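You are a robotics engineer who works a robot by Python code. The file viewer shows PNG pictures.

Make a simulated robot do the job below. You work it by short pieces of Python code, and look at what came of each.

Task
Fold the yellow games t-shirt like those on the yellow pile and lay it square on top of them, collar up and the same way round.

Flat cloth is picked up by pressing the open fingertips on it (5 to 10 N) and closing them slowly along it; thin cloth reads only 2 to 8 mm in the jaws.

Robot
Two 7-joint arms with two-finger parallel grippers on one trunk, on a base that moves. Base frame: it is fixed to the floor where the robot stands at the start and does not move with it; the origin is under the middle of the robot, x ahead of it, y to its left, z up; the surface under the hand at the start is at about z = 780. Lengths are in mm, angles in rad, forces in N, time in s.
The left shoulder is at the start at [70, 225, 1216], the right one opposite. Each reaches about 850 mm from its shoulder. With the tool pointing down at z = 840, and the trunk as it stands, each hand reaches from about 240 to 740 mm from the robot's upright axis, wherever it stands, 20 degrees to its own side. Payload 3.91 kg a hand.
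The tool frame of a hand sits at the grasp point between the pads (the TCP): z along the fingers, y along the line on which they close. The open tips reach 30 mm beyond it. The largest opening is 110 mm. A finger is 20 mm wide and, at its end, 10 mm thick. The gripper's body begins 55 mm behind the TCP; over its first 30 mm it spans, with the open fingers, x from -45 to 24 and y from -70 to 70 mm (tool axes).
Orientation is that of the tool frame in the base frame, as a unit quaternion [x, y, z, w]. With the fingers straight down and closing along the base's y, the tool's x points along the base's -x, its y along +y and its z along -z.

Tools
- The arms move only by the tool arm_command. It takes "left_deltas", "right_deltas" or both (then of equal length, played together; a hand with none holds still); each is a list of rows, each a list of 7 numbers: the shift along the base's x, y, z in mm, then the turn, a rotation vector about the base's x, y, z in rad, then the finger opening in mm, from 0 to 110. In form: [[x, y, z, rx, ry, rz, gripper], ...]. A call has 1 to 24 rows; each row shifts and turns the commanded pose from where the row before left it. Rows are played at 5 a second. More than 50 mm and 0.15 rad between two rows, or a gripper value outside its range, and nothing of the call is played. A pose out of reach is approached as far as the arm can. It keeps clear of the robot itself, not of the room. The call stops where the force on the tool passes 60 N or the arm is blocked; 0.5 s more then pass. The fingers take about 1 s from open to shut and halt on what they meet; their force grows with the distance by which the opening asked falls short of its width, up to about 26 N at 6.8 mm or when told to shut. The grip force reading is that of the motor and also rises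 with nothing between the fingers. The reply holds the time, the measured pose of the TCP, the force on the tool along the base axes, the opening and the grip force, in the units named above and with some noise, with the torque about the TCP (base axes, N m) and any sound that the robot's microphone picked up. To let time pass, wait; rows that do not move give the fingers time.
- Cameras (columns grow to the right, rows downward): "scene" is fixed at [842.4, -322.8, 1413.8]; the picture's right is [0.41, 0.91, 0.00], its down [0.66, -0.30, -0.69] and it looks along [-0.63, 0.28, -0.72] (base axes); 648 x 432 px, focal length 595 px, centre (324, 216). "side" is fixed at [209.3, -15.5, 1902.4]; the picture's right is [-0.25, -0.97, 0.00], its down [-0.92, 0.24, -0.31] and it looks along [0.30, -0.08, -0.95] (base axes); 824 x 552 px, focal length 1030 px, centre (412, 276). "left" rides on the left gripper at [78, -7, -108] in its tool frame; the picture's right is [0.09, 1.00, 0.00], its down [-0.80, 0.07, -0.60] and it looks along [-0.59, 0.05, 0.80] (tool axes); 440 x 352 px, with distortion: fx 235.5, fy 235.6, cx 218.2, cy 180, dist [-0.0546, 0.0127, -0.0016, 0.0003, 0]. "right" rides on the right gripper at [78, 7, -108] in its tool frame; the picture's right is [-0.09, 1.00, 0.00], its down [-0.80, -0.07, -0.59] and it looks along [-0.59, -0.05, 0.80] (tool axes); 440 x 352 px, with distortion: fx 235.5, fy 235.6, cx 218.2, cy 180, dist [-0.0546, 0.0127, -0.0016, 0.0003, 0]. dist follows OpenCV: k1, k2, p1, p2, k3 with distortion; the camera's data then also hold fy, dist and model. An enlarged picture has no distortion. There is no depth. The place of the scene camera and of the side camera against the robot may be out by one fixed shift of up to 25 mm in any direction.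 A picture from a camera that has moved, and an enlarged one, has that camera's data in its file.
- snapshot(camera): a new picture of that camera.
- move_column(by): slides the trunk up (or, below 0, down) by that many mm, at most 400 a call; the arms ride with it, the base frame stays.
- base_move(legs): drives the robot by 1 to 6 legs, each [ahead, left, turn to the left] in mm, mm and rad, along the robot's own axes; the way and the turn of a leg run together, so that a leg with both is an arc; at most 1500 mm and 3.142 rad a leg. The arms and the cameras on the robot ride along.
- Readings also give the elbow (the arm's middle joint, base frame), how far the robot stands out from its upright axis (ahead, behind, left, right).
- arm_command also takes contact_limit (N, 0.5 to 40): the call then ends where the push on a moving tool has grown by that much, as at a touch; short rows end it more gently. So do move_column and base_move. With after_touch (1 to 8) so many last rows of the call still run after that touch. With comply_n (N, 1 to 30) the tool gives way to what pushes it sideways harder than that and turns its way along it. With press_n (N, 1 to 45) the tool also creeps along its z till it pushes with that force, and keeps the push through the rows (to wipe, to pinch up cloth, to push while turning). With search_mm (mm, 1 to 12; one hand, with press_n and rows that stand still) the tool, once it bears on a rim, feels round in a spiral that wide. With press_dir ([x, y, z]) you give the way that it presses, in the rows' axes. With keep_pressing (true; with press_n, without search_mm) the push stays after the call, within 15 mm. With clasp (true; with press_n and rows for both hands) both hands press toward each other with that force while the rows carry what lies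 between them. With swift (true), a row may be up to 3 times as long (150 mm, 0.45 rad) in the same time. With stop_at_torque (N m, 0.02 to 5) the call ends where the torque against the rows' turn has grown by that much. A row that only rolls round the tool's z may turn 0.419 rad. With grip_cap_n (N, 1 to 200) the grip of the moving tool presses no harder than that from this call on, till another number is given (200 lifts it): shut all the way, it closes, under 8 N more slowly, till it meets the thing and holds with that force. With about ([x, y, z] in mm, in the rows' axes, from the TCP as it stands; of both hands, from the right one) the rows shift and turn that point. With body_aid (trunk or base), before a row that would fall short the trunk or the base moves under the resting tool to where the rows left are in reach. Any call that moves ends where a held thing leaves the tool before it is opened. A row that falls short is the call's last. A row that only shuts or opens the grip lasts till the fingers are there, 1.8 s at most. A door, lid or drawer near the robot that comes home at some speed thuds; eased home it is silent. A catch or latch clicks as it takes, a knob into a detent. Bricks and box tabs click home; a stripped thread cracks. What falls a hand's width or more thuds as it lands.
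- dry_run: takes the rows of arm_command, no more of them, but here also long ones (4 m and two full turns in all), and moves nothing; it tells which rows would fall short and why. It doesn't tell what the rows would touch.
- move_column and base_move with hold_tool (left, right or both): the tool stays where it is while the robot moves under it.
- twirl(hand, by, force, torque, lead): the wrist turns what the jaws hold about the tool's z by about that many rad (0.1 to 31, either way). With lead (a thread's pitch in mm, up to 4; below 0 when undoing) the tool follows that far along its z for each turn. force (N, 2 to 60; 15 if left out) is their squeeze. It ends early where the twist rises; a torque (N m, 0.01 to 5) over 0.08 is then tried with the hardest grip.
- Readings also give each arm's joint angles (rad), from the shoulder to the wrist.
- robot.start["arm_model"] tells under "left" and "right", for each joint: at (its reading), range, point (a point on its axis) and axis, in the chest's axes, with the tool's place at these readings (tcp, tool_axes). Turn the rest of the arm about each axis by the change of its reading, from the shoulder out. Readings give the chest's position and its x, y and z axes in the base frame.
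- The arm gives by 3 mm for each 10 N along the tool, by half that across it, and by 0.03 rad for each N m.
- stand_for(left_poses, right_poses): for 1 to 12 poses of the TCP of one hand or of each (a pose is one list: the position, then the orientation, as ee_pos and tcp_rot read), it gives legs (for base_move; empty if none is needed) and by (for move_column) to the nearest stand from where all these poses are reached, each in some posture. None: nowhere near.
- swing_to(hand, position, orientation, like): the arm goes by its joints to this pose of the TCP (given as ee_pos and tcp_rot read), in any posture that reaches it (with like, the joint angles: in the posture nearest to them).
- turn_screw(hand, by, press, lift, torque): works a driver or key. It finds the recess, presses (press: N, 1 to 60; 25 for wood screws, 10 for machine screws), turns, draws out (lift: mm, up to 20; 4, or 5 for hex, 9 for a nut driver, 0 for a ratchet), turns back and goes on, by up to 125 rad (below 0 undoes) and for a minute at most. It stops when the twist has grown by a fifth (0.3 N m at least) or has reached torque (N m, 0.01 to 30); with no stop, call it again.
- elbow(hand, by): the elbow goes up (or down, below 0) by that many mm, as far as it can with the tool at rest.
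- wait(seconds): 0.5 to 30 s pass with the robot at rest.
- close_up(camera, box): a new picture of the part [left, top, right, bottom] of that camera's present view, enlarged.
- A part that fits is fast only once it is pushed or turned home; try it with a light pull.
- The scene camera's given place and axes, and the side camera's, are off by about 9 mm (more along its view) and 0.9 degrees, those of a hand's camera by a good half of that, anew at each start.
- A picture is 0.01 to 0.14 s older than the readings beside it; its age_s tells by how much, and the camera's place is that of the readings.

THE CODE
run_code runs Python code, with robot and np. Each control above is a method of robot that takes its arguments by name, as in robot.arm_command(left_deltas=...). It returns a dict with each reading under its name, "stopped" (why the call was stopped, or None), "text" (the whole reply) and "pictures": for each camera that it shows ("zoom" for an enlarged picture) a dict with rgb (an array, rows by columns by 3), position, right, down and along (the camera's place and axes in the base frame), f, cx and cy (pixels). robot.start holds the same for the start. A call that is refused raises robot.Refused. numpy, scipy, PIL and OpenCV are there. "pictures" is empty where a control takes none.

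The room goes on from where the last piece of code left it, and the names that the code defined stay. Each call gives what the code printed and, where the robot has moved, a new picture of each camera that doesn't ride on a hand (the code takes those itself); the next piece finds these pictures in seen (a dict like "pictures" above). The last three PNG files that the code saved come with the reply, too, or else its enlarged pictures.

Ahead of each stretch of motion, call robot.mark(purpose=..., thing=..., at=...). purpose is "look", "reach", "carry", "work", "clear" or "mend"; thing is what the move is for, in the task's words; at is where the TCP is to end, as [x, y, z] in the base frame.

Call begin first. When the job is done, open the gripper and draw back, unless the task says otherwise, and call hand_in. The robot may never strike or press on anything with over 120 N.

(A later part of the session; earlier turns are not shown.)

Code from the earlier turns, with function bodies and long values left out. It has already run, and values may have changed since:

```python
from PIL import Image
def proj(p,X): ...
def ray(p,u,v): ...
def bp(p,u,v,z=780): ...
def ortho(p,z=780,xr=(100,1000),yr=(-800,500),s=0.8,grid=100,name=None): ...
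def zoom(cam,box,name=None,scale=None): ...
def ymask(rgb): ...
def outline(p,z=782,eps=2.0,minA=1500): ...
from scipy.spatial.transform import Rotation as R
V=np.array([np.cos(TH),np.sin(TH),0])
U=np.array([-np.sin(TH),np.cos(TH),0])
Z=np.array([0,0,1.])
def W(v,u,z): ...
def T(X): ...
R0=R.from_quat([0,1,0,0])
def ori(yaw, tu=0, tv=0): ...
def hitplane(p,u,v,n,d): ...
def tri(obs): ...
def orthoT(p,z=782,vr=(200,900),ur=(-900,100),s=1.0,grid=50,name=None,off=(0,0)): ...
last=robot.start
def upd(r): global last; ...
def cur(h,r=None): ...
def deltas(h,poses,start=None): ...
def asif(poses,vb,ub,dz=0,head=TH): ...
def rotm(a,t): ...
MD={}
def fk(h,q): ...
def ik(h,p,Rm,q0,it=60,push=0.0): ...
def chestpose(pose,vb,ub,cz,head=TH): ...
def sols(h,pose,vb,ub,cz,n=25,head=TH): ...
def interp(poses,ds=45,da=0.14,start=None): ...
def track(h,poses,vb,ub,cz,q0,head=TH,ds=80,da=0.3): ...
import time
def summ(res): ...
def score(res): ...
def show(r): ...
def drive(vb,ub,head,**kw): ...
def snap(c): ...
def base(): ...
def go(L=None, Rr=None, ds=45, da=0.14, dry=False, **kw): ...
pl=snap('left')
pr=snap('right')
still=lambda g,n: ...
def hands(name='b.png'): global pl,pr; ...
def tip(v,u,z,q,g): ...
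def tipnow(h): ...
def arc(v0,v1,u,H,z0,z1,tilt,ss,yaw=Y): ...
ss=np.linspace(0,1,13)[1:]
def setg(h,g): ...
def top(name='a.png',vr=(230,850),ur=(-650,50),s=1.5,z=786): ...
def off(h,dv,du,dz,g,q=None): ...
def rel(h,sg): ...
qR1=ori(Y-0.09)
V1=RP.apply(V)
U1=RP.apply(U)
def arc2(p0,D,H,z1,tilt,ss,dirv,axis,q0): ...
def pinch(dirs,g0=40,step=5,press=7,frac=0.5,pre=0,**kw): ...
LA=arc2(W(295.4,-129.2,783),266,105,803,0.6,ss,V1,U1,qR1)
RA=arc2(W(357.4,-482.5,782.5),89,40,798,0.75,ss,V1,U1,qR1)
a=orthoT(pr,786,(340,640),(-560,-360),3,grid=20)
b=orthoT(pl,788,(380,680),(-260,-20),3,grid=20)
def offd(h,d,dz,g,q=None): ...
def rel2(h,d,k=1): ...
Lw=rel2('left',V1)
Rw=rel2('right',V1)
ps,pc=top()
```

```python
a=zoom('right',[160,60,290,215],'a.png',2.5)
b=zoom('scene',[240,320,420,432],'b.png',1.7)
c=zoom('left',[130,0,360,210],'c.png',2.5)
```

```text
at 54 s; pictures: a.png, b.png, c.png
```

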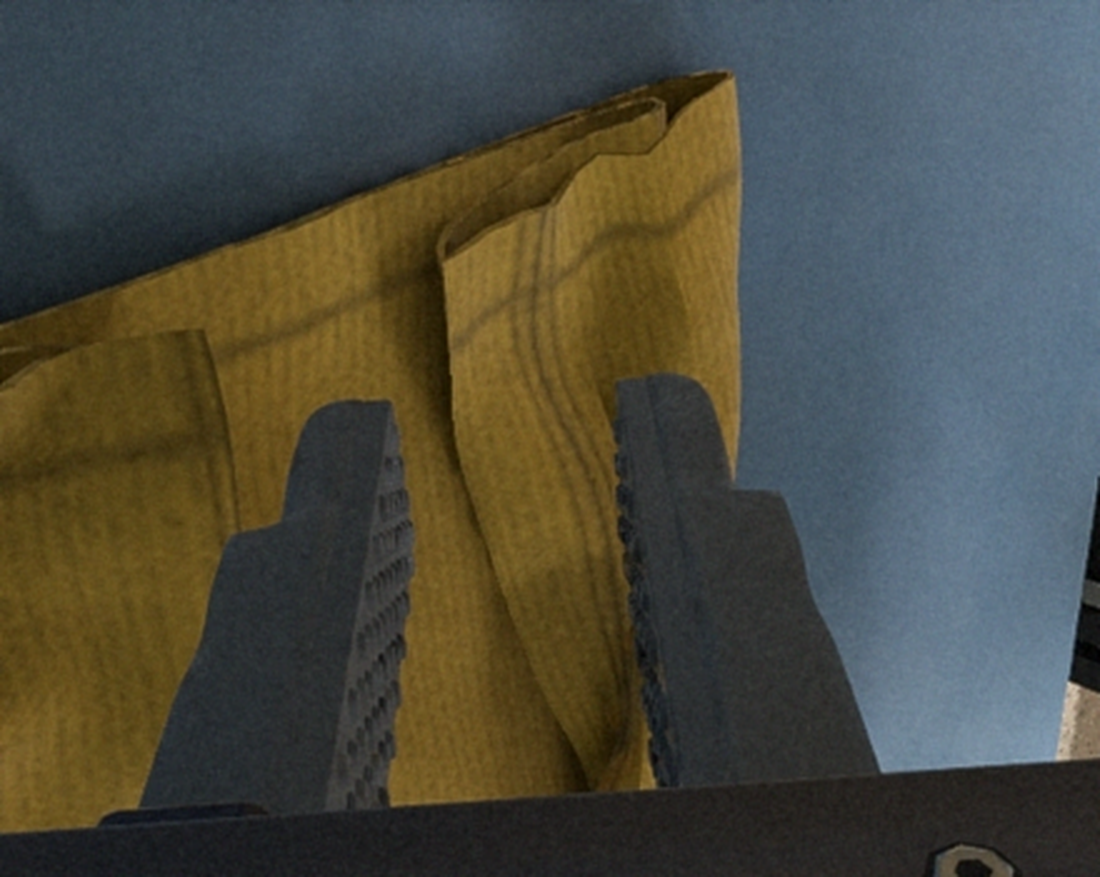

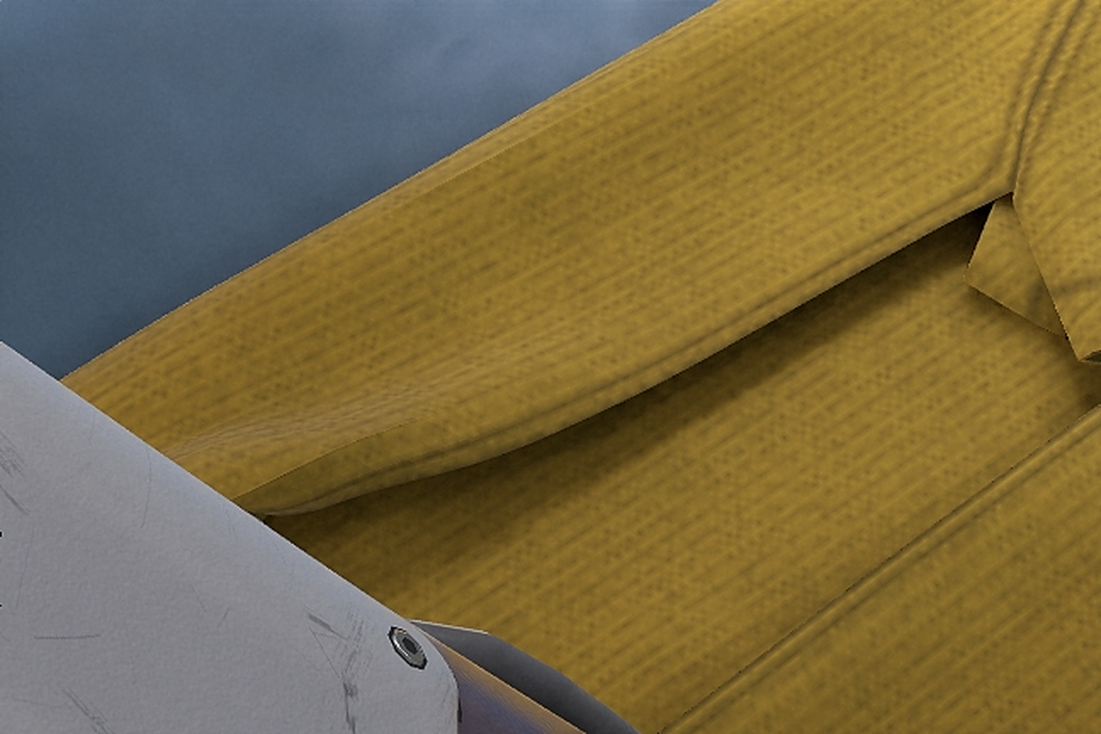

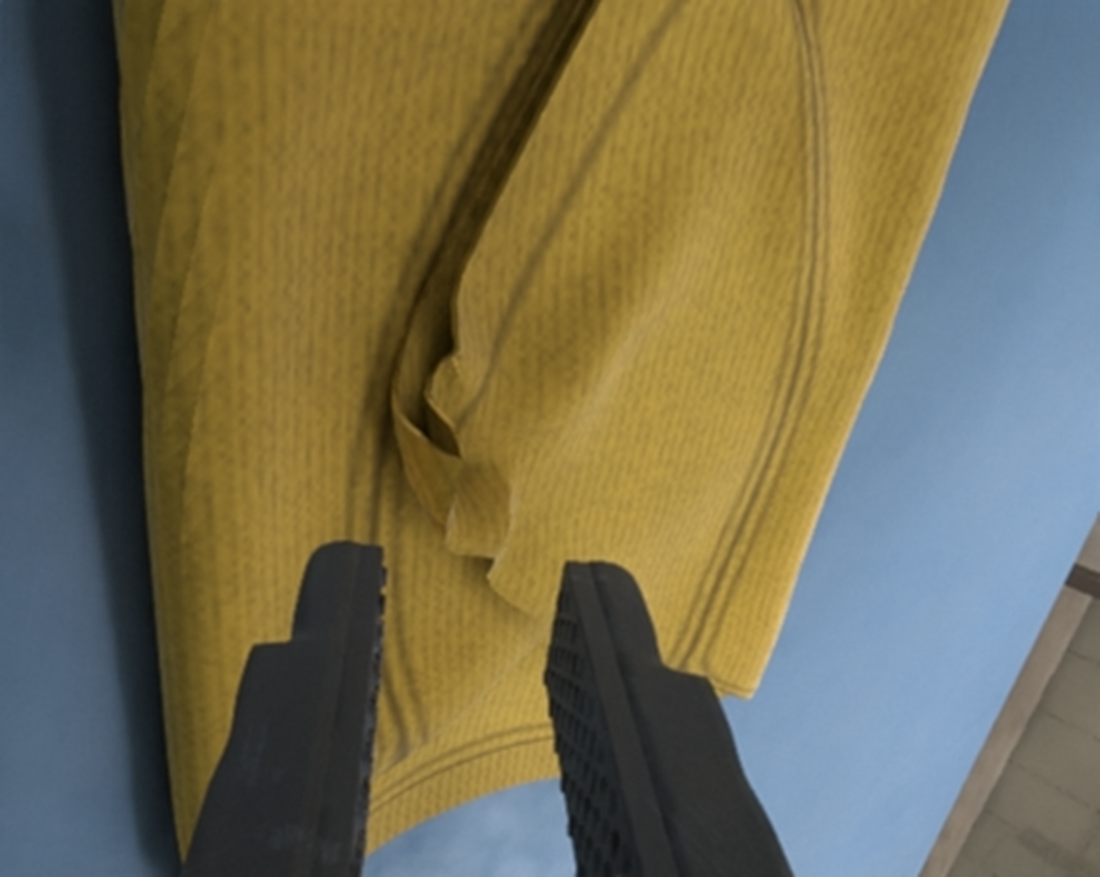

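```python
PH=-0.105;RP=R.from_rotvec(Z*PH);V1=RP.apply(V);U1=RP.apply(U)
def ori2(yaw,lean=0,tilt=0,ph=None):
    # lean>0: hand's body toward +v ; tilt>0: hand's body toward +u
    ph=PH if ph is None else ph
    Rp=R.from_rotvec(Z*ph)
    return R.from_rotvec(-Rp.apply(V)*tilt)*R.from_rotvec(Rp.apply(U)*lean)*ori(yaw+ph)
def tp(P_,q,g): return (np.array(P_)-30*q.apply([0,0,1]),q,g)
print(T(ori2(0,0.2,0.4).apply([0,0,-1])))
HL=W(574,-505,786);HR=W(414,-488,786)
def hempath(P0,yaw,lean,tilt):
    return [tp(P0,ori2(yaw,lean),30),tp(P0+U1*220+Z*170,ori2(yaw,lean,tilt/2),0),tp(P0+U1*440+Z*20,ori2(yaw,lean,tilt),0),tp(P0+U1*470+Z*60,ori2(yaw,lean,tilt),0),tp(P0+U1*220+Z*10,ori2(yaw,lean),40)]
qLn=np.array(last['left_joint angles']);qLn[6]+=1.57;qRn=np.array(last['right_joint angles']);qRn[6]+=1.57
out=[]
for head in (0.0,0.14,0.3,0.45):
 for vb in (120,150,180):
  for ub in (-240,-280,-320,-360):
    for cz in (1160,1240,1320):
        s=[score(track('left',hempath(HL,np.pi,0.05,0.45),vb,ub,cz,qLn,head)),score(track('right',hempath(HR,0,-0.15,0.45),vb,ub,cz,qRn,head))]
        out.append((round(float(min(s)),2),head,vb,ub,cz,np.round(s,2)))
out.sort(key=lambda x:-x[0])
for o in out[:20]: print(o)
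print([o for o in out if o[1:4]==(0.14,180,-240)])
```

```text
[0.24 0.36 0.9 ]
(-1.34, 0.14, 150, -240, 1320, array([-0.98, -1.34]))
(-1.38, 0.14, 120, -240, 1320, array([-1.11, -1.38]))
(-1.45, 0.0, 180, -240, 1320, array([-0.48, -1.45]))
(-1.56, 0.14, 180, -240, 1320, array([-0.7 , -1.56]))
(-1.59, 0.3, 120, -280, 1320, array([-1.59, -1.45]))
(-1.6, 0.0, 150, -240, 1320, array([-0.31, -1.6 ]))
(-1.66, 0.3, 150, -280, 1320, array([-0.95, -1.66]))
(-1.74, 0.45, 120, -320, 1320, array([-1.51, -1.74]))
(-1.78, 0.0, 120, -240, 1320, array([-1.78, -1.77]))
(-1.78, 0.3, 120, -240, 1320, array([-1.62, -1.78]))
(-1.82, 0.14, 150, -280, 1320, array([-0.23, -1.82]))
(-1.88, 0.3, 180, -280, 1320, array([-0.82, -1.88]))
(-1.91, 0.14, 120, -280, 1240, array([-0.83, -1.91]))
(-1.94, 0.14, 120, -280, 1320, array([-0.57, -1.94]))
(-1.95, 0.14, 180, -280, 1320, array([-0.41, -1.95]))
(-1.97, 0.14, 150, -240, 1240, array([-0.83, -1.97]))
(-2.0, 0.14, 180, -240, 1240, array([-0.7, -2. ]))
(-2.06, 0.3, 150, -240, 1320, array([-1.66, -2.06]))
(-2.08, 0.0, 180, -280, 1320, array([ 0.09, -2.08]))
(-2.11, 0.45, 150, -320, 1320, array([-1.13, -2.11]))
[(-1.56, 0.14, 180, -240, 1320, array([-0.7 , -1.56])), (-2.0, 0.14, 180, -240, 1240, array([-0.7, -2. ])), (-3.37, 0.14, 180, -240, 1160, array([-0.38, -3.37]))]
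at 54 s; pictures: none, as the robot has not moved
```

```python
for h,P0,yaw,lean,q in(('left',HL,np.pi,0.05,qLn),('right',HR,0,-0.15,qRn)):
    for (vb,ub,cz,hd) in((180,-240,1320,0.14),(150,-300,1280,0.14)):
        print(h,vb,ub,cz)
        for x in track(h,hempath(P0,yaw,lean,0.45)[:4],vb,ub,cz,q,hd,ds=120): print('  ',round(x[0],1),x[3],np.linalg.norm(x[4][5]-x[4][1]).round())
```

```text
left 180 -240 1320
   35.0 [ 0.46 -0.4  -0.7   0.81 -0.46 -1.41 -1.85] 617.0
   0.0 [ 0.33 -0.34 -0.52  1.16 -0.59 -1.62 -1.91] 566.0
   0.0 [ 0.12 -0.33 -0.36  1.59 -0.42 -1.82 -2.29] 489.0
   0.0 [ 0.06 -0.29 -0.28  1.88 -0.07 -1.99 -2.74] 425.0
   0.0 [-0.03 -0.4   0.08  1.89 -0.29 -1.91 -2.91] 420.0
   10.1 [ 0.04 -0.4   0.39  1.76 -0.47 -1.83 -3.  ] 449.0
   4.8 [ 0.5  -0.4   1.28  1.39 -1.43 -2.01 -2.71] 490.0
   15.9 [ 0.46 -0.4   1.16  1.53 -1.06 -2.01 -3.  ] 480.0
left 150 -300 1280
   0.0 [ 0.75 -0.38 -0.69  0.6  -1.13 -1.28 -1.26] 605.0
   0.0 [ 0.27 -0.36 -0.28  1.35 -0.79 -1.81 -1.94] 527.0
   0.0 [ 0.15 -0.29 -0.28  1.73 -0.2  -1.96 -2.59] 461.0
   26.4 [ 0.07 -0.21 -0.2   1.97  0.09 -2.01 -2.97] 402.0
   10.1 [ 0.1  -0.4   0.25  1.91 -0.33 -2.01 -3.  ] 414.0
   19.0 [ 0.31 -0.4   0.69  1.68 -0.68 -2.01 -3.  ] 462.0
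   10.5 [ 0.51 -0.31  1.18  1.44 -1.06 -2.01 -3.  ] 497.0
   34.8 [ 0.53 -0.28  1.16  1.47 -1.03 -2.01 -3.  ] 493.0
right 180 -240 1320
   0.0 [ 0.9   1.09 -1.88  2.1  -0.7  -0.79  2.23] 359.0
   0.0 [ 1.    0.7  -1.79  2.17 -1.37 -0.84  2.99] 325.0
   41.3 [ 1.03  0.56 -1.68  2.13 -1.47 -0.71  3.  ] 331.0
   76.9 [ 1.35  0.22 -1.75  1.9  -1.47 -0.3   3.  ] 384.0
   77.3 [ 1.34 -0.4  -1.96  1.23 -1.47 -0.11  3.  ] 513.0
   57.7 [ 0.98 -0.4  -1.82  1.09 -1.47 -0.59  3.  ] 534.0
   39.9 [ 0.29 -0.4  -1.41  1.05 -0.09 -1.79  1.39] 592.0
   55.9 [ 0.3  -0.4  -1.41  1.15 -0.09 -1.84  1.38] 577.0
right 150 -300 1280
   0.0 [ 0.99  0.85 -1.78  2.12 -1.09 -0.79  2.66] 344.0
   19.7 [ 1.02  0.57 -1.64  2.1  -1.47 -0.73  3.  ] 338.0
   57.0 [ 1.23  0.33 -1.68  1.95 -1.47 -0.45  3.  ] 373.0
   76.1 [ 1.7  -0.27 -1.86  1.48 -1.47  0.19  3.  ] 472.0
   64.6 [ 1.44 -0.4  -1.85  1.25 -1.47 -0.07  3.  ] 510.0
   69.2 [ 1.09 -0.4  -1.74  1.15 -1.47 -0.53  3.  ] 525.0
   86.2 [ 0.31 -0.4  -1.36  1.13 -0.12 -1.78  1.37] 580.0
   104.0 [ 0.33 -0.4  -1.37  1.22 -0.12 -1.82  1.38] 565.0
at 54 s; pictures: none, as the robot has not moved
```

```python
def best(h,path,vb,ub,cz,hd):
    b=(-9,None)
    for j7 in (-2.2,0,2.2):
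        q=np.array([1.1,0.5,-2.0,1.6,-1.0,-0.2,j7])
        p,Rm=chestpose(path[0],vb,ub,cz,hd);q,ep,er,mg,_=ik(h,p,Rm,q,it=30,push=0.2)
        if ep>3 or er>0.02 or q[0]<0.55 or q[2]>-1.0: continue
        if b[1] is not None and np.abs(q-b[1]).max()<0.3: continue
        s=score(track(h,path,vb,ub,cz,q,hd,ds=130))
        if s>b[0]: b=(s,q)
    return b
t0=time.time();out=[]
for hd,vbm in ((-0.5,150),(-0.2,170),(0.14,180),(0.5,180),(0.8,160),(1.1,140)):
  for vb in (vbm,vbm-90):
    for ub in (-90,-170,-250,-330,-410):
      for cz in (1200,1320):
        for far,near in(('left','right'),('right','left')):
            sf=max((best(far,hempath(HL,yw,0.1,0.3)[:3],vb,ub,cz,hd)[0],yw) for yw in (0,np.pi))
            if sf[0]<-0.6: continue
            sn=max((best(near,hempath(HR,yw,-0.15,0.3)[:3],vb,ub,cz,hd)[0],yw) for yw in (0,np.pi))
            out.append((round(float(min(sf[0],sn[0])),2),hd,vb,ub,cz,far,np.round(sf,2),np.round(sn,2)))
out.sort(key=lambda x:-x[0])
for o in out[:20]: print(o)
print(time.time()-t0)
```

```text
(-1.02, -0.5, 150, -170, 1320, 'left', array([0.34, 3.14]), array([-1.02,  0.  ]))
(-1.33, -0.2, 170, -250, 1320, 'left', array([0.27, 3.14]), array([-1.33,  3.14]))
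(-1.38, -0.5, 150, -90, 1200, 'left', array([0.17, 3.14]), array([-1.38,  3.14]))
(-1.47, -0.2, 170, -170, 1200, 'left', array([-0.01,  3.14]), array([-1.47,  0.  ]))
(-1.5, -0.5, 150, -170, 1200, 'left', array([0.14, 3.14]), array([-1.5 ,  3.14]))
(-1.6, -0.2, 170, -250, 1200, 'left', array([0.25, 3.14]), array([-1.6 ,  3.14]))
(-1.7, 0.14, 180, -330, 1320, 'left', array([0.1, 0. ]), array([-1.7 ,  3.14]))
(-1.86, -0.5, 60, -170, 1200, 'left', array([0.16, 3.14]), array([-1.86,  0.  ]))
(-1.91, -0.2, 80, -250, 1200, 'left', array([0.28, 3.14]), array([-1.91,  3.14]))
(-1.99, -0.5, 150, -250, 1320, 'left', array([0.27, 3.14]), array([-1.99,  3.14]))
(-2.04, -0.5, 60, -170, 1320, 'left', array([-0.03,  3.14]), array([-2.04,  0.  ]))
(-2.04, 0.5, 180, -410, 1200, 'left', array([-0.05,  3.14]), array([-2.04,  0.  ]))
(-2.08, -0.2, 80, -250, 1320, 'left', array([-0.03,  0.  ]), array([-2.08,  0.  ]))
(-2.26, 0.14, 180, -330, 1200, 'left', array([0.15, 3.14]), array([-2.26,  3.14]))
(-2.32, -0.5, 150, -250, 1200, 'left', array([-0.  ,  3.14]), array([-2.32,  3.14]))
(-2.41, -0.2, 170, -330, 1200, 'left', array([0.06, 3.14]), array([-2.41,  3.14]))
(-2.44, -0.2, 170, -330, 1320, 'left', array([0.31, 3.14]), array([-2.44,  3.14]))
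(-2.54, 0.14, 90, -330, 1200, 'left', array([-0.01,  3.14]), array([-2.54,  0.  ]))
(-2.73, -0.5, 60, -250, 1200, 'left', array([0.01, 3.14]), array([-2.73,  0.  ]))
(-2.87, 0.14, 180, -410, 1200, 'left', array([0.23, 3.14]), array([-2.87,  3.14]))
24.079776525497437
at 54 s; pictures: none, as the robot has not moved
```

```python
def feas(h,p,Rm):
    b=-1
    for q in ([1.1,0.5,-2.0,1.6,-1.0,-0.2,0],[0.8,0.0,-1.4,1.4,-1.0,-0.8,0],[1.8,0.3,-2.2,1.8,-1.2,0.3,0]):
        old=MD[h]['rng'][6].copy();MD[h]['rng'][6]=[-9,9]
        q,ep,er,mg,_=ik(h,p,Rm,np.array(q),it=45,push=0.15);MD[h]['rng'][6]=old
        if ep<2 and er<0.02: b=max(b,mg)
        if b>0.12:break
    return b
ys=np.arange(300,-551,-75)
for lean in (0,-0.35,-0.6):
  for zc in (-500,-350):
    print('lean',lean,'z',zc,'   y=',ys)
    Rm=(R.from_rotvec([0,lean,0])*R0).as_matrix()
    for x in range(700,149,-100):
        print('%4d'%x,' '.join((lambda f:'  . ' if f<0 else '%4.1f'%f)(feas('right',np.array([x,y,zc]),Rm)) for y in ys))
```

```text
lean 0 z -500    y= [ 300  225  150   75    0  -75 -150 -225 -300 -375 -450 -525]
 700   .    .    .    .    .    .    .    .    .    .    .    . 
 600   .    .    .    .   0.1  0.3  0.1  0.3  0.4  0.2  0.3   . 
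 500   .    .    .   0.1  0.2  0.3  0.3  0.3  0.4  0.4  0.4  0.4
 400   .    .   0.1  0.2  0.2  0.3  0.3  0.4  0.4  0.5  0.5  0.5
 300   .   0.0  0.1  0.2  0.2  0.3  0.3  0.4  0.5  0.6  0.7  0.7
 200   .   0.1  0.3  0.2  0.2  0.2  0.4  0.3  0.4  0.4  0.6  0.7
lean 0 z -350    y= [ 300  225  150   75    0  -75 -150 -225 -300 -375 -450 -525]
 700   .    .    .    .    .    .   0.3  0.3  0.3   .    .    . 
 600   .    .    .   0.0  0.1  0.2  0.2  0.2  0.2  0.2  0.2  0.3
 500   .    .    .   0.2  0.3  0.3  0.3  0.2  0.2  0.2  0.2  0.2
 400   .    .   0.1  0.3  0.3  0.3  0.3  0.2  0.2  0.2  0.2  0.2
 300   .    .   0.1  0.3  0.3  0.3  0.2  0.2  0.1  0.2  0.2  0.3
 200   .   0.0  0.0  0.2  0.2  0.1   .    .    .   0.1  0.2  0.4
lean -0.35 z -500    y= [ 300  225  150   75    0  -75 -150 -225 -300 -375 -450 -525]
 700   .    .    .    .    .    .   0.3  0.3  0.2   .    .    . 
 600   .    .    .   0.2  0.4  0.6  0.6  0.7  0.7  0.7  0.7  0.3
 500   .    .   0.2  0.4  0.6  0.6  0.6  0.7  0.8  0.8  0.9  0.9
 400   .   0.0  0.3  0.5  0.5  0.6  0.7  0.6  0.7  0.7  0.9  0.9
 300   .   0.1  0.4  0.6  0.7  0.5  0.4  0.4  0.4  0.5  0.7  0.7
 200   .   0.1  0.4  0.5  0.5  0.4  0.3  0.3  0.3  0.4  0.5  0.6
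lean -0.35 z -350    y= [ 300  225  150   75    0  -75 -150 -225 -300 -375 -450 -525]
 700   .    .    .    .   0.2  0.4  0.4  0.4  0.4  0.4  0.3   . 
 600   .    .   0.0  0.2  0.2  0.3  0.3  0.3  0.4  0.4  0.5  0.5
 500   .    .   0.1  0.2  0.2  0.2  0.3  0.3  0.4  0.5  0.5  0.5
 400   .   0.1  0.2  0.3  0.3  0.3  0.2  0.3  0.3  0.4  0.6  0.6
 300   .   0.1  0.2  0.1  0.3  0.2  0.1  0.0  0.0  0.1  0.3  0.5
 200   .   0.1  0.1  0.1  0.1  0.0   .    .    .   0.0  0.2  0.3
lean -0.6 z -500    y= [ 300  225  150   75    0  -75 -150 -225 -300 -375 -450 -525]
 700   .    .    .    .    .   0.4  0.6  0.6  0.6  0.4   .    . 
 600   .    .    .   0.3  0.6  0.8  1.0  1.0  1.1  1.1  1.0  0.7
 500   .    .   0.3  0.5  0.7  1.0  0.9  0.8  0.9  1.0  1.0  1.0
 400   .   0.1  0.4  0.6  0.8  0.7  0.6  0.6  0.6  0.7  0.8  0.8
 300   .   0.1  0.4  0.5  0.5  0.6  0.5  0.4  0.5  0.5  0.7  0.6
 200   .   0.1  0.3  0.3  0.1  0.2  0.2  0.4  0.4  0.5  0.5  0.5
lean -0.6 z -350    y= [ 300  225  150   75    0  -75 -150 -225 -300 -375 -450 -525]
 700   .    .    .   0.2  0.5  0.6  0.6  0.6  0.7  0.7  0.7  0.4
 600   .    .   0.2  0.4  0.4  0.4  0.5  0.6  0.7  0.8  0.8  0.8
 500   .   0.1  0.3  0.4  0.5  0.2  0.4  0.5  0.5  0.6  0.7  0.9
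 400   .   0.1  0.3  0.3  0.4  0.2  0.3  0.2  0.2  0.3  0.5  0.6
 300   .   0.1  0.2  0.2  0.2  0.1  0.0   .    .   0.1  0.3  0.5
 200   .   0.1  0.0  0.0  0.1  0.0   .    .    .   0.0  0.2  0.3
at 54 s; pictures: none, as the robot has not moved
```

```python
C0=W(492,-517,0)
def S(a,b,z): return C0+U1*a+V1*b+Z*z
def hemplan(b,yaw,lean,tilt,drv,z0=786):
    o=lambda t:ori2(yaw,lean,t)
    hov=[tp(S(23,b,830),o(0),32),tp(S(23,b,z0),o(0),32)]
    up=[tp(S(39,b,z0),o(0),0),tp(S(58,b,z0+42),o(tilt*0.1),0),tp(S(92,b,z0+82),o(tilt*0.25),0),tp(S(325-drv,b,z0+110),o(tilt*0.5),0)]
    dn=[tp(S(325,b,z0+110),o(tilt*0.5),0),tp(S(365,b,z0+88),o(tilt*0.7),0),tp(S(402,b,z0+56),o(tilt*0.88),0),tp(S(435,b,z0+24),o(tilt),0),tp(S(470,b,z0+40),o(tilt),14),tp(S(470,b,z0+80),o(tilt),14)]
    return hov,up,dn
def trial(vb,ub,drv,yl,yr,ll,lr,tilt,dz=0,head=0.178):
    a={}
    for h,b,yw,ln in(('left',78,yl,ll),('right',-78,yr,lr)):
        hov,up,dn=hemplan(b,yw,ln,tilt,drv)
        B2=T(W(vb,ub,0)+U1*drv)
        seq=asif(hov+up,vb,ub,dz,head)+asif(dn,B2[0],B2[1],dz,head)
        a[h+'_deltas']=deltas(h,seq)
    return robot.dry_run(**a)['text']
for args in [(170,-370,200,np.pi,0,0.0,-0.25,0.4),(170,-400,220,np.pi,0,0.0,-0.25,0.4),(170,-370,220,np.pi,np.pi,0.0,-0.3,0.4),(170,-400,230,np.pi,0,0.0,-0.25,0.4,-50),(140,-400,230,np.pi,0,0.0,-0.25,0.4,-50)]:
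    print(args,trial(*args))
```

```text
(170, -370, 200, 3.141592653589793, 0, 0.0, -0.25, 0.4) right hand would fall short: row 10, 11, 12 (row 10: the arm would meet the robot's body; short by 34.0 mm and 0.035 rad; no clear posture reaches the last pose from here; it does with the base -71.0 mm ahead and 71.0 to the left; it does with the tool turned by [0.489, 0.122, 0.122] rad about the base axes; with body_aid the robot looks for a place from which the rows are in reach)
(170, -400, 220, 3.141592653589793, 0, 0.0, -0.25, 0.4) right hand would fall short: row 1, 10, 11, 12 (row 1: joint 5, 7 at its end (1 is at the shoulder); short by 5.0 mm and 0.052 rad; no clear posture reaches the last pose from here; it does with the base -141.0 mm ahead and 141.0 to the left; it does with the tool turned by [0.489, 0.122, 0.122] rad about the base axes; with body_aid the robot looks for a place from which the rows are in reach)
(170, -370, 220, 3.141592653589793, 3.141592653589793, 0.0, -0.3, 0.4) right hand would fall short: row 10, 11, 12 (row 10: the arm would meet the robot's body; short by 5.0 mm and 0.0 rad; no clear posture reaches the last pose from here; it does with the base -71.0 mm ahead and 71.0 to the left; it does with the tool turned by [0.244, 0.07, 0.07] rad about the base axes; with body_aid the robot looks for a place from which the rows are in reach)
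(170, -400, 230, 3.141592653589793, 0, 0.0, -0.25, 0.4, -50) right hand would fall short: row 1, 2, 3, 4, 5, 6, 7, 8, 9, 10, 11, 12 (row 1: joint 5, 7 at its end (1 is at the shoulder); short by 20.0 mm and 0.175 rad; no clear posture reaches the last pose from here; it does with the base 0.0 mm ahead and 300.0 to the left; it does with the tool turned by [0.489, 0.122, 0.122] rad about the base axes; with body_aid the robot looks for a place from which the rows are in reach)
(140, -400, 230, 3.141592653589793, 0, 0.0, -0.25, 0.4, -50) right hand would fall short: row 1, 2, 3, 4, 5, 6, 7, 8, 9, 10, 11, 12 (row 1: joint 5, 7 at its end (1 is at the shoulder); short by 14.0 mm and 0.14 rad; no clear posture reaches the last pose from here; it does with the base -141.0 mm ahead and 141.0 to the left; it does with the tool turned by [0.489, 0.122, 0.122] rad about the base axes; with body_aid the robot looks for a place from which the rows are in reach)
at 54 s; pictures: scene, side
```

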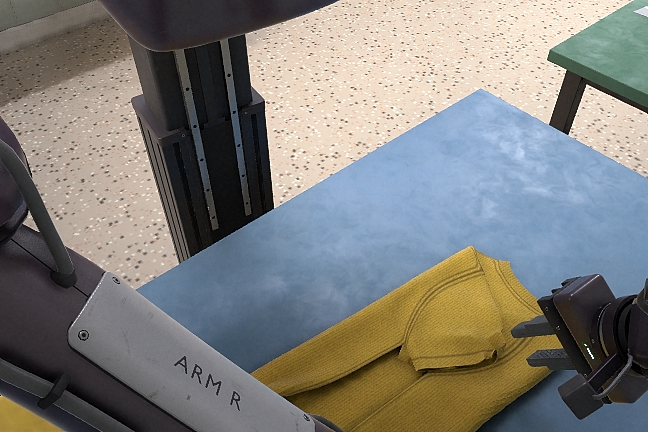

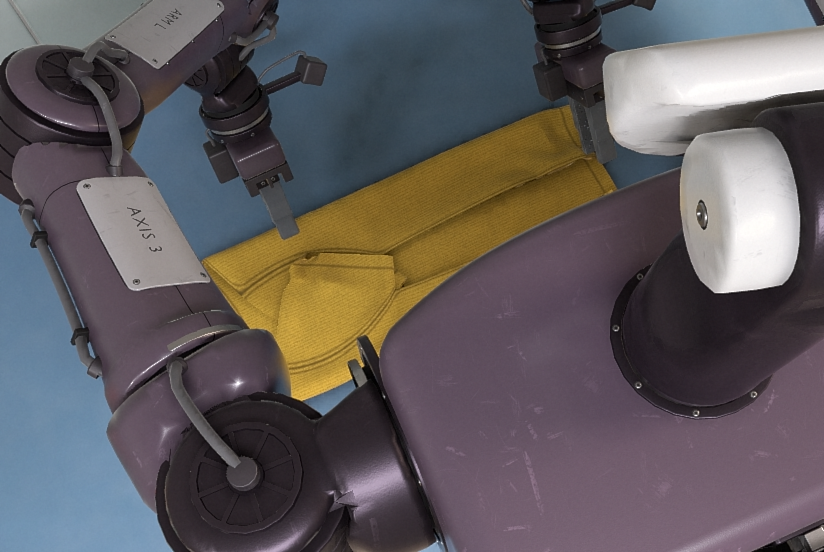

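```python
for args in [(160,-360,260,np.pi,0,0.0,-0.25,0.4),(130,-370,260,np.pi,0,0.0,-0.25,0.4),(130,-370,260,np.pi,np.pi,0.0,-0.3,0.4),(160,-350,240,np.pi,0,0.0,-0.15,0.35),(130,-370,260,np.pi,0,0.0,-0.15,0.4),(110,-380,280,np.pi,0,-0.05,-0.2,0.45)]:
    print(args,trial(*args))
```

```text
(160, -360, 260, 3.141592653589793, 0, 0.0, -0.25, 0.4) right hand would fall short: row 12 (row 12: joint 6 at its end (1 is at the shoulder); short by 11.0 mm and 0.0 rad; the last pose is in reach with the trunk moved by 50.0 mm; with body_aid the robot looks for a place from which the rows are in reach)
(130, -370, 260, 3.141592653589793, 0, 0.0, -0.25, 0.4) right hand would fall short: row 11, 12 (row 11: the arm would meet the robot's body; short by 13.0 mm and 0.0 rad; no clear posture reaches the last pose from here; it does with the base -71.0 mm ahead and 71.0 to the left; it does with the tool turned by [0.157, 0.209, -0.035] rad about the base axes; with body_aid the robot looks for a place from which the rows are in reach)
(130, -370, 260, 3.141592653589793, 3.141592653589793, 0.0, -0.3, 0.4) right hand would fall short: row 11 (row 11: the arm would meet the robot's body; short by 10.0 mm and 0.0 rad; another posture of the arm reaches the last pose; with body_aid the robot looks for a place from which the rows are in reach)
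(160, -350, 240, 3.141592653589793, 0, 0.0, -0.15, 0.35) right hand would fall short: row 12 (row 12: joint 6 at its end (1 is at the shoulder); short by 4.0 mm and 0.0 rad; the last pose is in reach with the trunk moved by 50.0 mm; with body_aid the robot looks for a place from which the rows are in reach)
(130, -370, 260, 3.141592653589793, 0, 0.0, -0.15, 0.4) right hand would fall short: row 11, 12 (row 11: the arm would meet the robot's body; short by 29.0 mm and 0.0 rad; no clear posture reaches the last pose from here; it does with the base -71.0 mm ahead and 71.0 to the left; it does with the tool turned by [0.262, 0.052, 0.035] rad about the base axes; with body_aid the robot looks for a place from which the rows are in reach)
(110, -380, 280, 3.141592653589793, 0, -0.05, -0.2, 0.45) right hand would fall short: row 11, 12 (row 11: the arm would meet the robot's body; short by 23.0 mm and 0.0 rad; no clear posture reaches the last pose from here; it does with the base -71.0 mm ahead and 71.0 to the left; it does with the tool turned by [0.244, 0.052, 0.052] rad about the base axes; with body_aid the robot looks for a place from which the rows are in reach)
at 54 s; pictures: scene, side
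```

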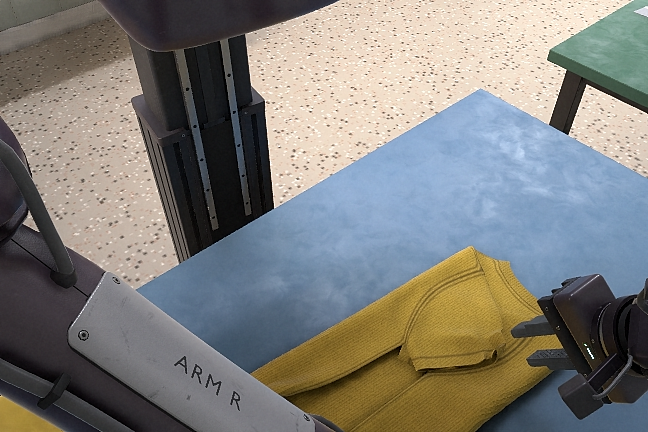

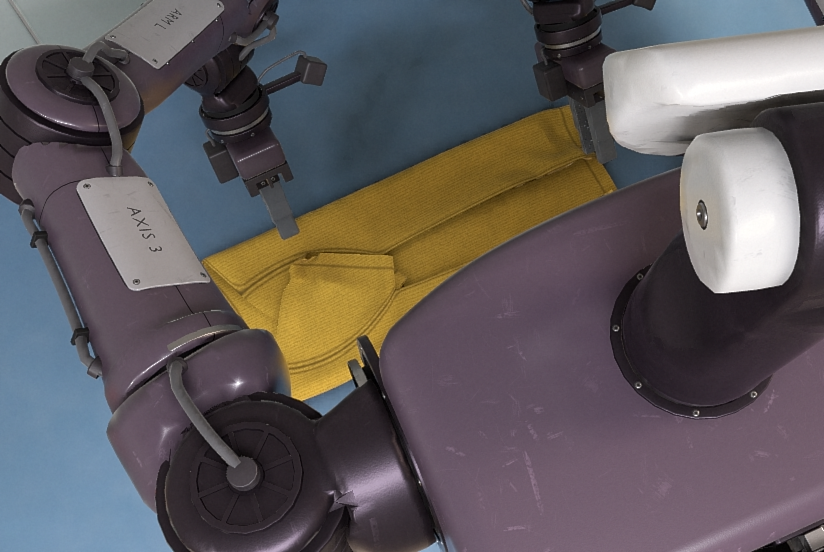

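```python
LL,LR,TILT,DRV=0.02,-0.17,0.35,245
hovL,upL,dnL=hemplan(78,np.pi,LL,TILT,DRV);hovR,upR,dnR=hemplan(-78,0,LR,TILT,DRV)
robot.mark(purpose='reach',thing='yellow games t-shirt, both hem corners',at=hovR[0][0].tolist())
r=drive(160,-350,0.178,hold_tool='right');show(r);print(base())
def mid(h,tgt,s,dz):
    p,q,g=cur(h);return (p*(1-s)+tgt[0]*s+Z*dz,R.from_rotvec((tgt[1]*q.inv()).as_rotvec()*s)*q,g*(1-s)+tgt[2]*s)
Lw=[mid('left',hovL[0],0.4,12),hovL[0]];Rw=[mid('right',hovR[0],0.55,12),hovR[0]]
r=go(L=Lw,Rr=Rw,dry=True)
if 'every row' in r['text']:
    r=go(L=Lw,Rr=Rw);hands();ps,pc=top()
    a=orthoT(pl,786,(480,680),(-600,-400),3,grid=20);b=orthoT(pr,786,(320,520),(-600,-400),3,grid=20)
    Image.fromarray(np.hstack([a,b])).save('c.png')
```

```text
t=57.3 stopped=None
 left: vuz=[ 599.4 -250.5  870.2] F=[-0.   0.3  0.8] open=24.1 gf=0.1 q=[1.424, 0.209, -2.218, 1.035, -1.302, 0.674, -2.316]
 right: vuz=[ 520.5 -497.3  861.7] F=[-1.2 -1.8 -1.5] open=24.4 gf=0.0 q=[1.349, 0.075, -2.232, 0.983, -1.391, 0.761, 0.78]
(np.float64(154.86245485833808), np.float64(-350.5891328538995), 1321.6, 0.173)
dry 15 every row is in reach
t=61.0 stopped=None
 left: vuz=[ 571.5 -503.4  860.3] F=[-2.   1.1 -0.5] open=33.1 gf=0.1 q=[1.218, -0.183, -1.791, 1.0, -1.258, -0.19, -0.374]
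 right: vuz=[ 411.6 -485.8  860.1] F=[-1.8 -1.4  0.5] open=30.4 gf=0.0 q=[1.117, 0.602, -1.955, 2.133, -1.178, -0.829, 3.028]
at 61 s; pictures: scene, side, b.png, a.png, c.png
```

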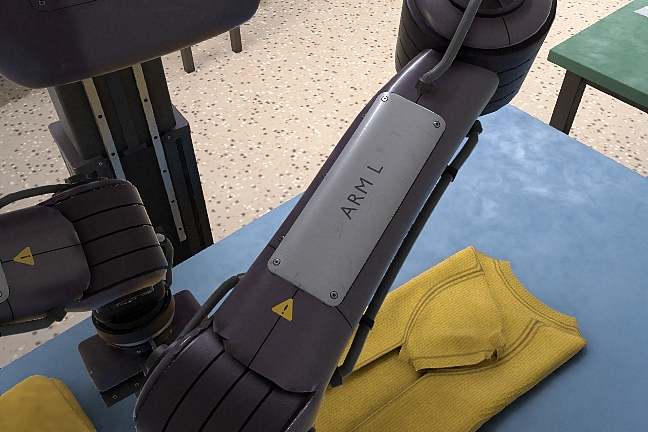

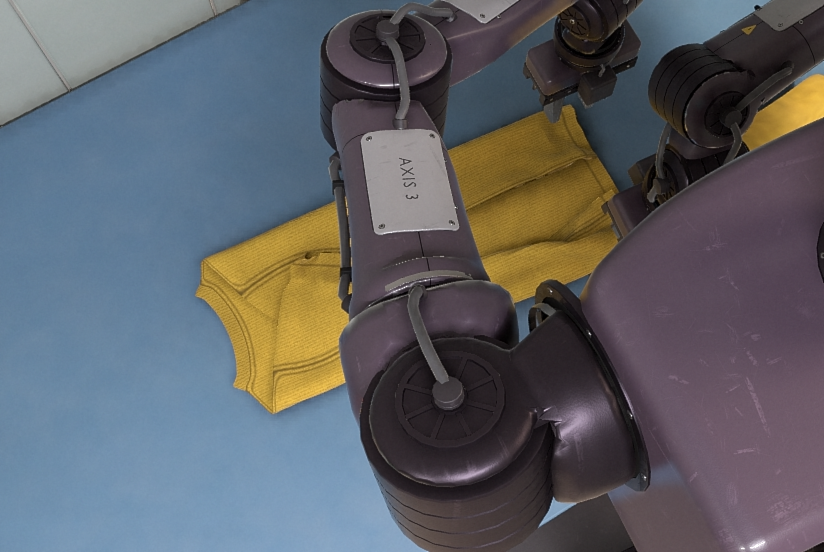

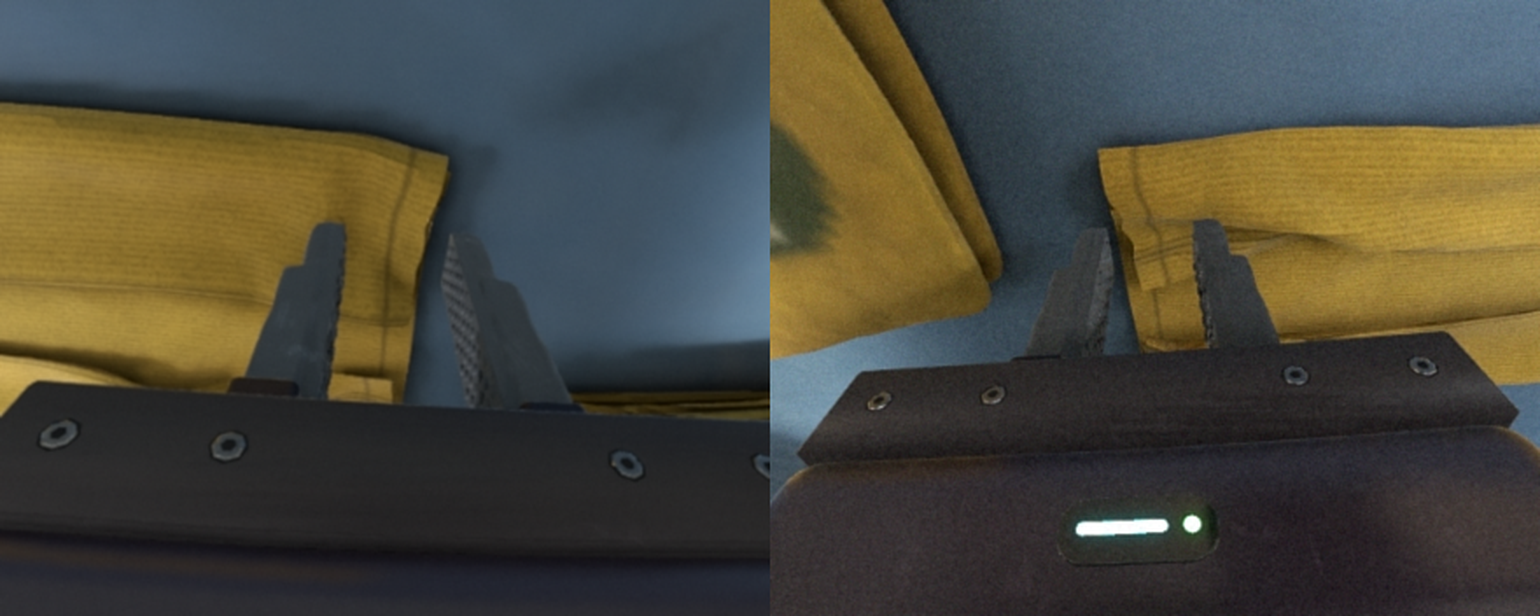

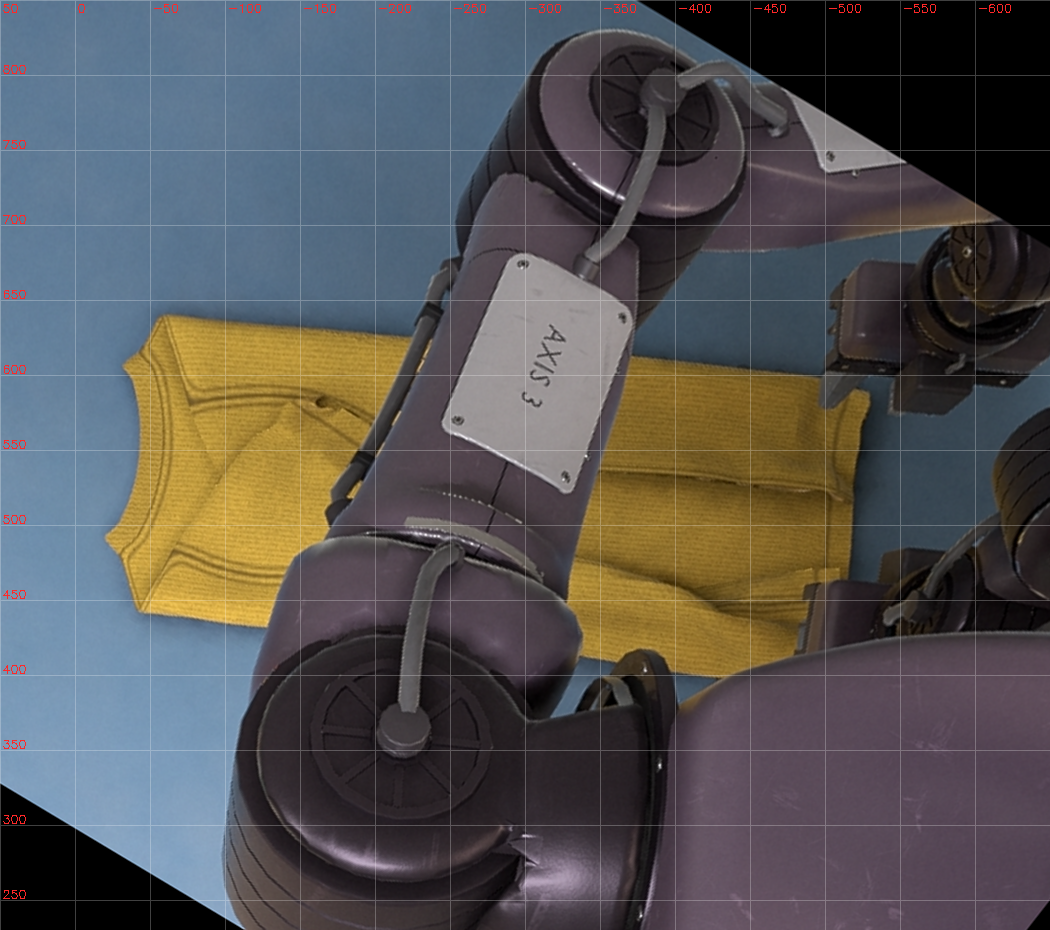

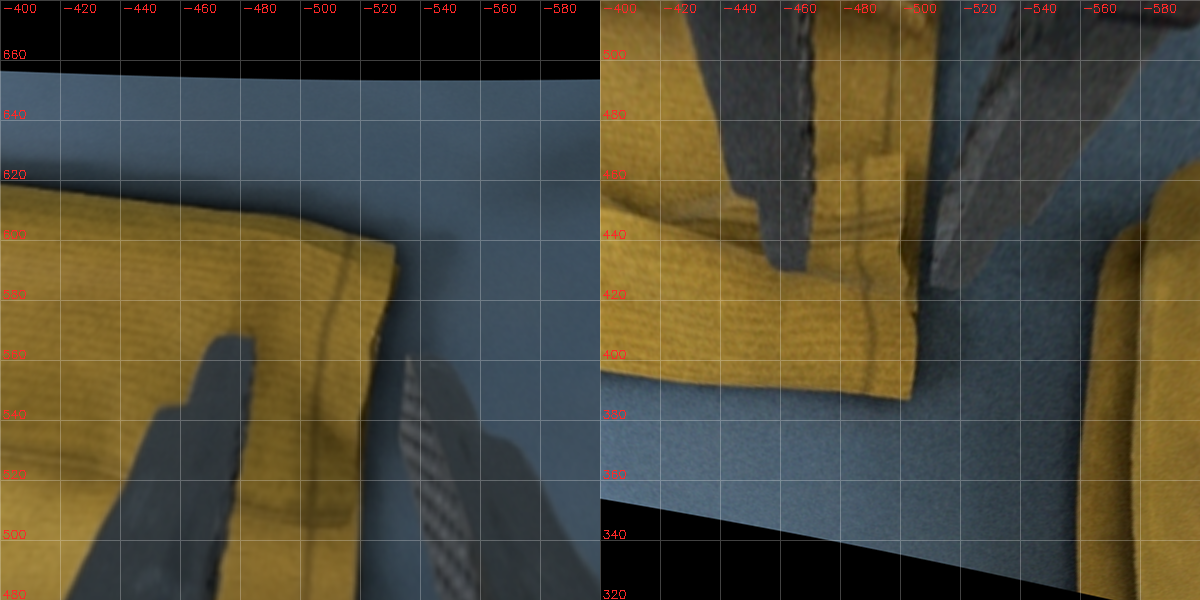

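```python
C0=W(493,-516,0)
YR=0.08
oL=lambda t:ori2(np.pi,LL,t);oR=lambda t:ori2(YR,LR,t)
def hem2(b,o,drv,z0=786,a0=42):
    up=[tp(S(a0+5,b,z0+18),o(0),0),tp(S(a0+19,b,z0+44),o(TILT*0.1),0),tp(S(a0+35,b,z0+78),o(TILT*0.25),0),tp(S(a0+50,b,z0+105),o(TILT*0.4),0)]
    dn=[tp(S(a0+50+drv,b,z0+105),o(TILT*0.4),0),tp(S(372,b,z0+84),o(TILT*0.7),0),tp(S(405,b,z0+56),o(TILT*0.88),0),tp(S(433,b,z0+26),o(TILT),0),tp(S(465,b,z0+38),o(TILT),14),tp(S(465,b,z0+75),o(TILT*0.6),14)]
    return up,dn
vb,ub,cz,hd=base();a={}
for h,b,o in(('left',79,oL),('right',-78,oR)):
    up,dn=hem2(b,o,DRV);B2=T(W(vb,ub,0)+U1*DRV)
    a[h+'_deltas']=deltas(h,[tp(S(26,b,786),o(0),36)]+up+asif(dn,B2[0],B2[1],0,hd))
r=robot.dry_run(**a);print(r['text'])
robot.mark(purpose='reach',thing='yellow games t-shirt, both hem corners',at=tp(S(26,-78,786),oR(0),36)[0].tolist())
r=go(L=[tp(S(26,79,z),oL(0),36) for z in(815,801,794)],Rr=[tp(S(26,-78,z),oR(0),36) for z in(815,801,794)])
r=upd(robot.arm_command(left_deltas=still(36,7),right_deltas=still(36,7),press_n=8,press_dir=[0,0,-1]));show(r)
print(tipnow('left'),tipnow('right'))
hands()
```

```text
every row is in reach
t=62.6 stopped=None
 left: vuz=[ 575.  -499.4  823.9] F=[-0.7 -0.6  1.9] open=36.0 gf=0.1 q=[1.159, -0.22, -1.848, 0.88, -1.187, -0.183, -0.452]
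 right: vuz=[ 412.7 -481.6  823. ] F=[-1.6 -1.8  0.8] open=36.5 gf=0.0 q=[1.014, 0.602, -1.943, 2.016, -1.047, -0.866, 2.784]
t=64.4 stopped=None
 left: vuz=[ 574.6 -499.6  816.3] F=[-1.1  1.4  5. ] open=36.0 gf=0.0 q=[1.143, -0.234, -1.861, 0.846, -1.171, -0.178, -0.469]
 right: vuz=[ 413.2 -480.9  813.9] F=[-0.6 -1.7  7.2] open=36.5 gf=0.0 q=[1.0, 0.6, -1.953, 1.988, -0.998, -0.869, 2.74]
[ 574.03 -499.33  786.31] [ 418.09 -481.44  784.31]
at 64 s; pictures: scene, side, b.png
```

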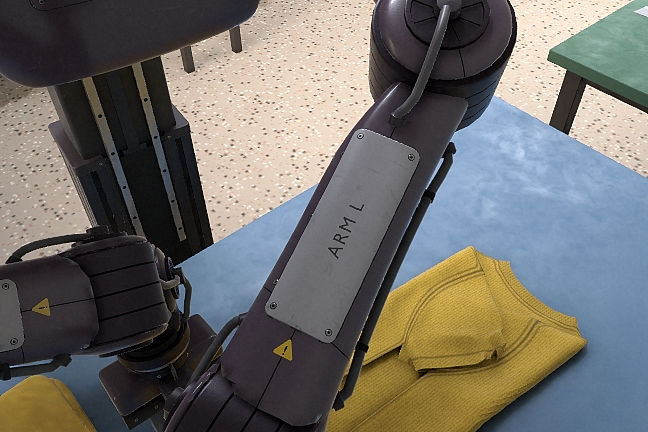

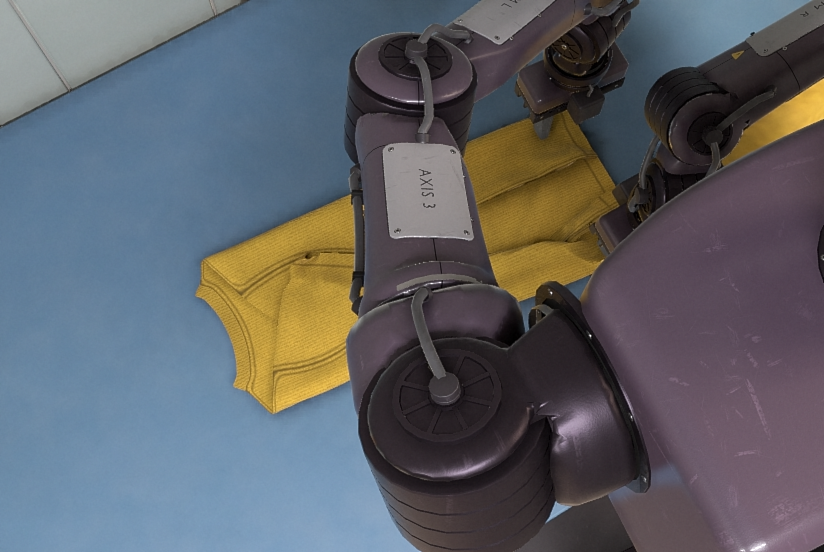

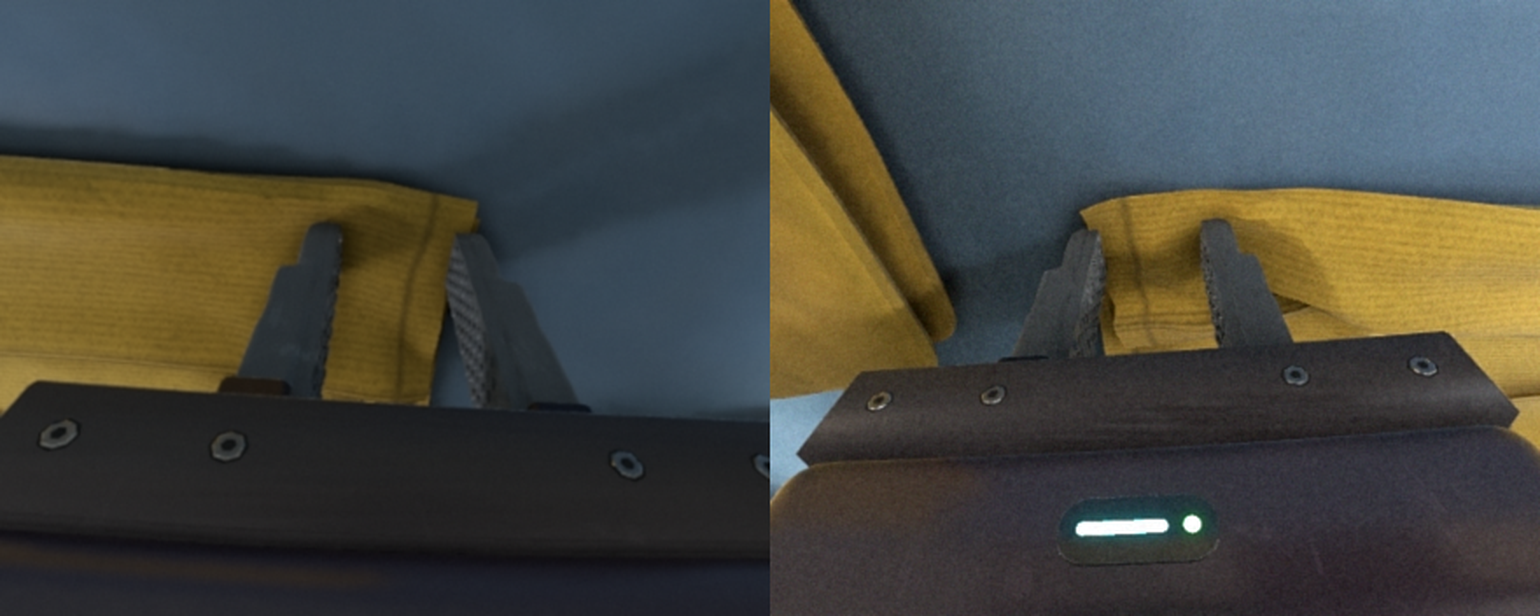

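```python
robot.mark(purpose='work',thing='pinch the hem corners of the yellow games t-shirt',at=tp(S(42,-78,786),oR(0),0)[0].tolist())
r=pinch({'left':U1,'right':U1},g0=36,step=4,frac=0.42,pre=2,press=8,press_dir=[0,0,-1])
print(tipnow('left'),tipnow('right'))
a=zoom('left',[150,60,310,220]);b=zoom('right',[140,60,300,220])
Image.fromarray(np.hstack([a['rgb'],b['rgb']])).resize((1540,616),Image.LANCZOS).save('b.png')
c=zoom('side',[470,80,690,290],'c.png',1.4)
```

```text
t=67.5 stopped=None
 left: vuz=[ 575.7 -486.5  815.4] F=[-1.4 -2.4 10.1] open=2.3 gf=25.8 q=[1.148, -0.169, -1.855, 0.923, -1.159, -0.195, -0.464]
 right: vuz=[ 414.2 -467.   813.9] F=[-2.5 -4.5  7.3] open=2.9 gf=12.2 q=[0.983, 0.548, -1.93, 1.963, -1.044, -0.881, 2.777]
[ 575.1  -486.51  785.41] [ 419.27 -467.63  784.34]
at 68 s; pictures: scene, side, b.png, c.png
```

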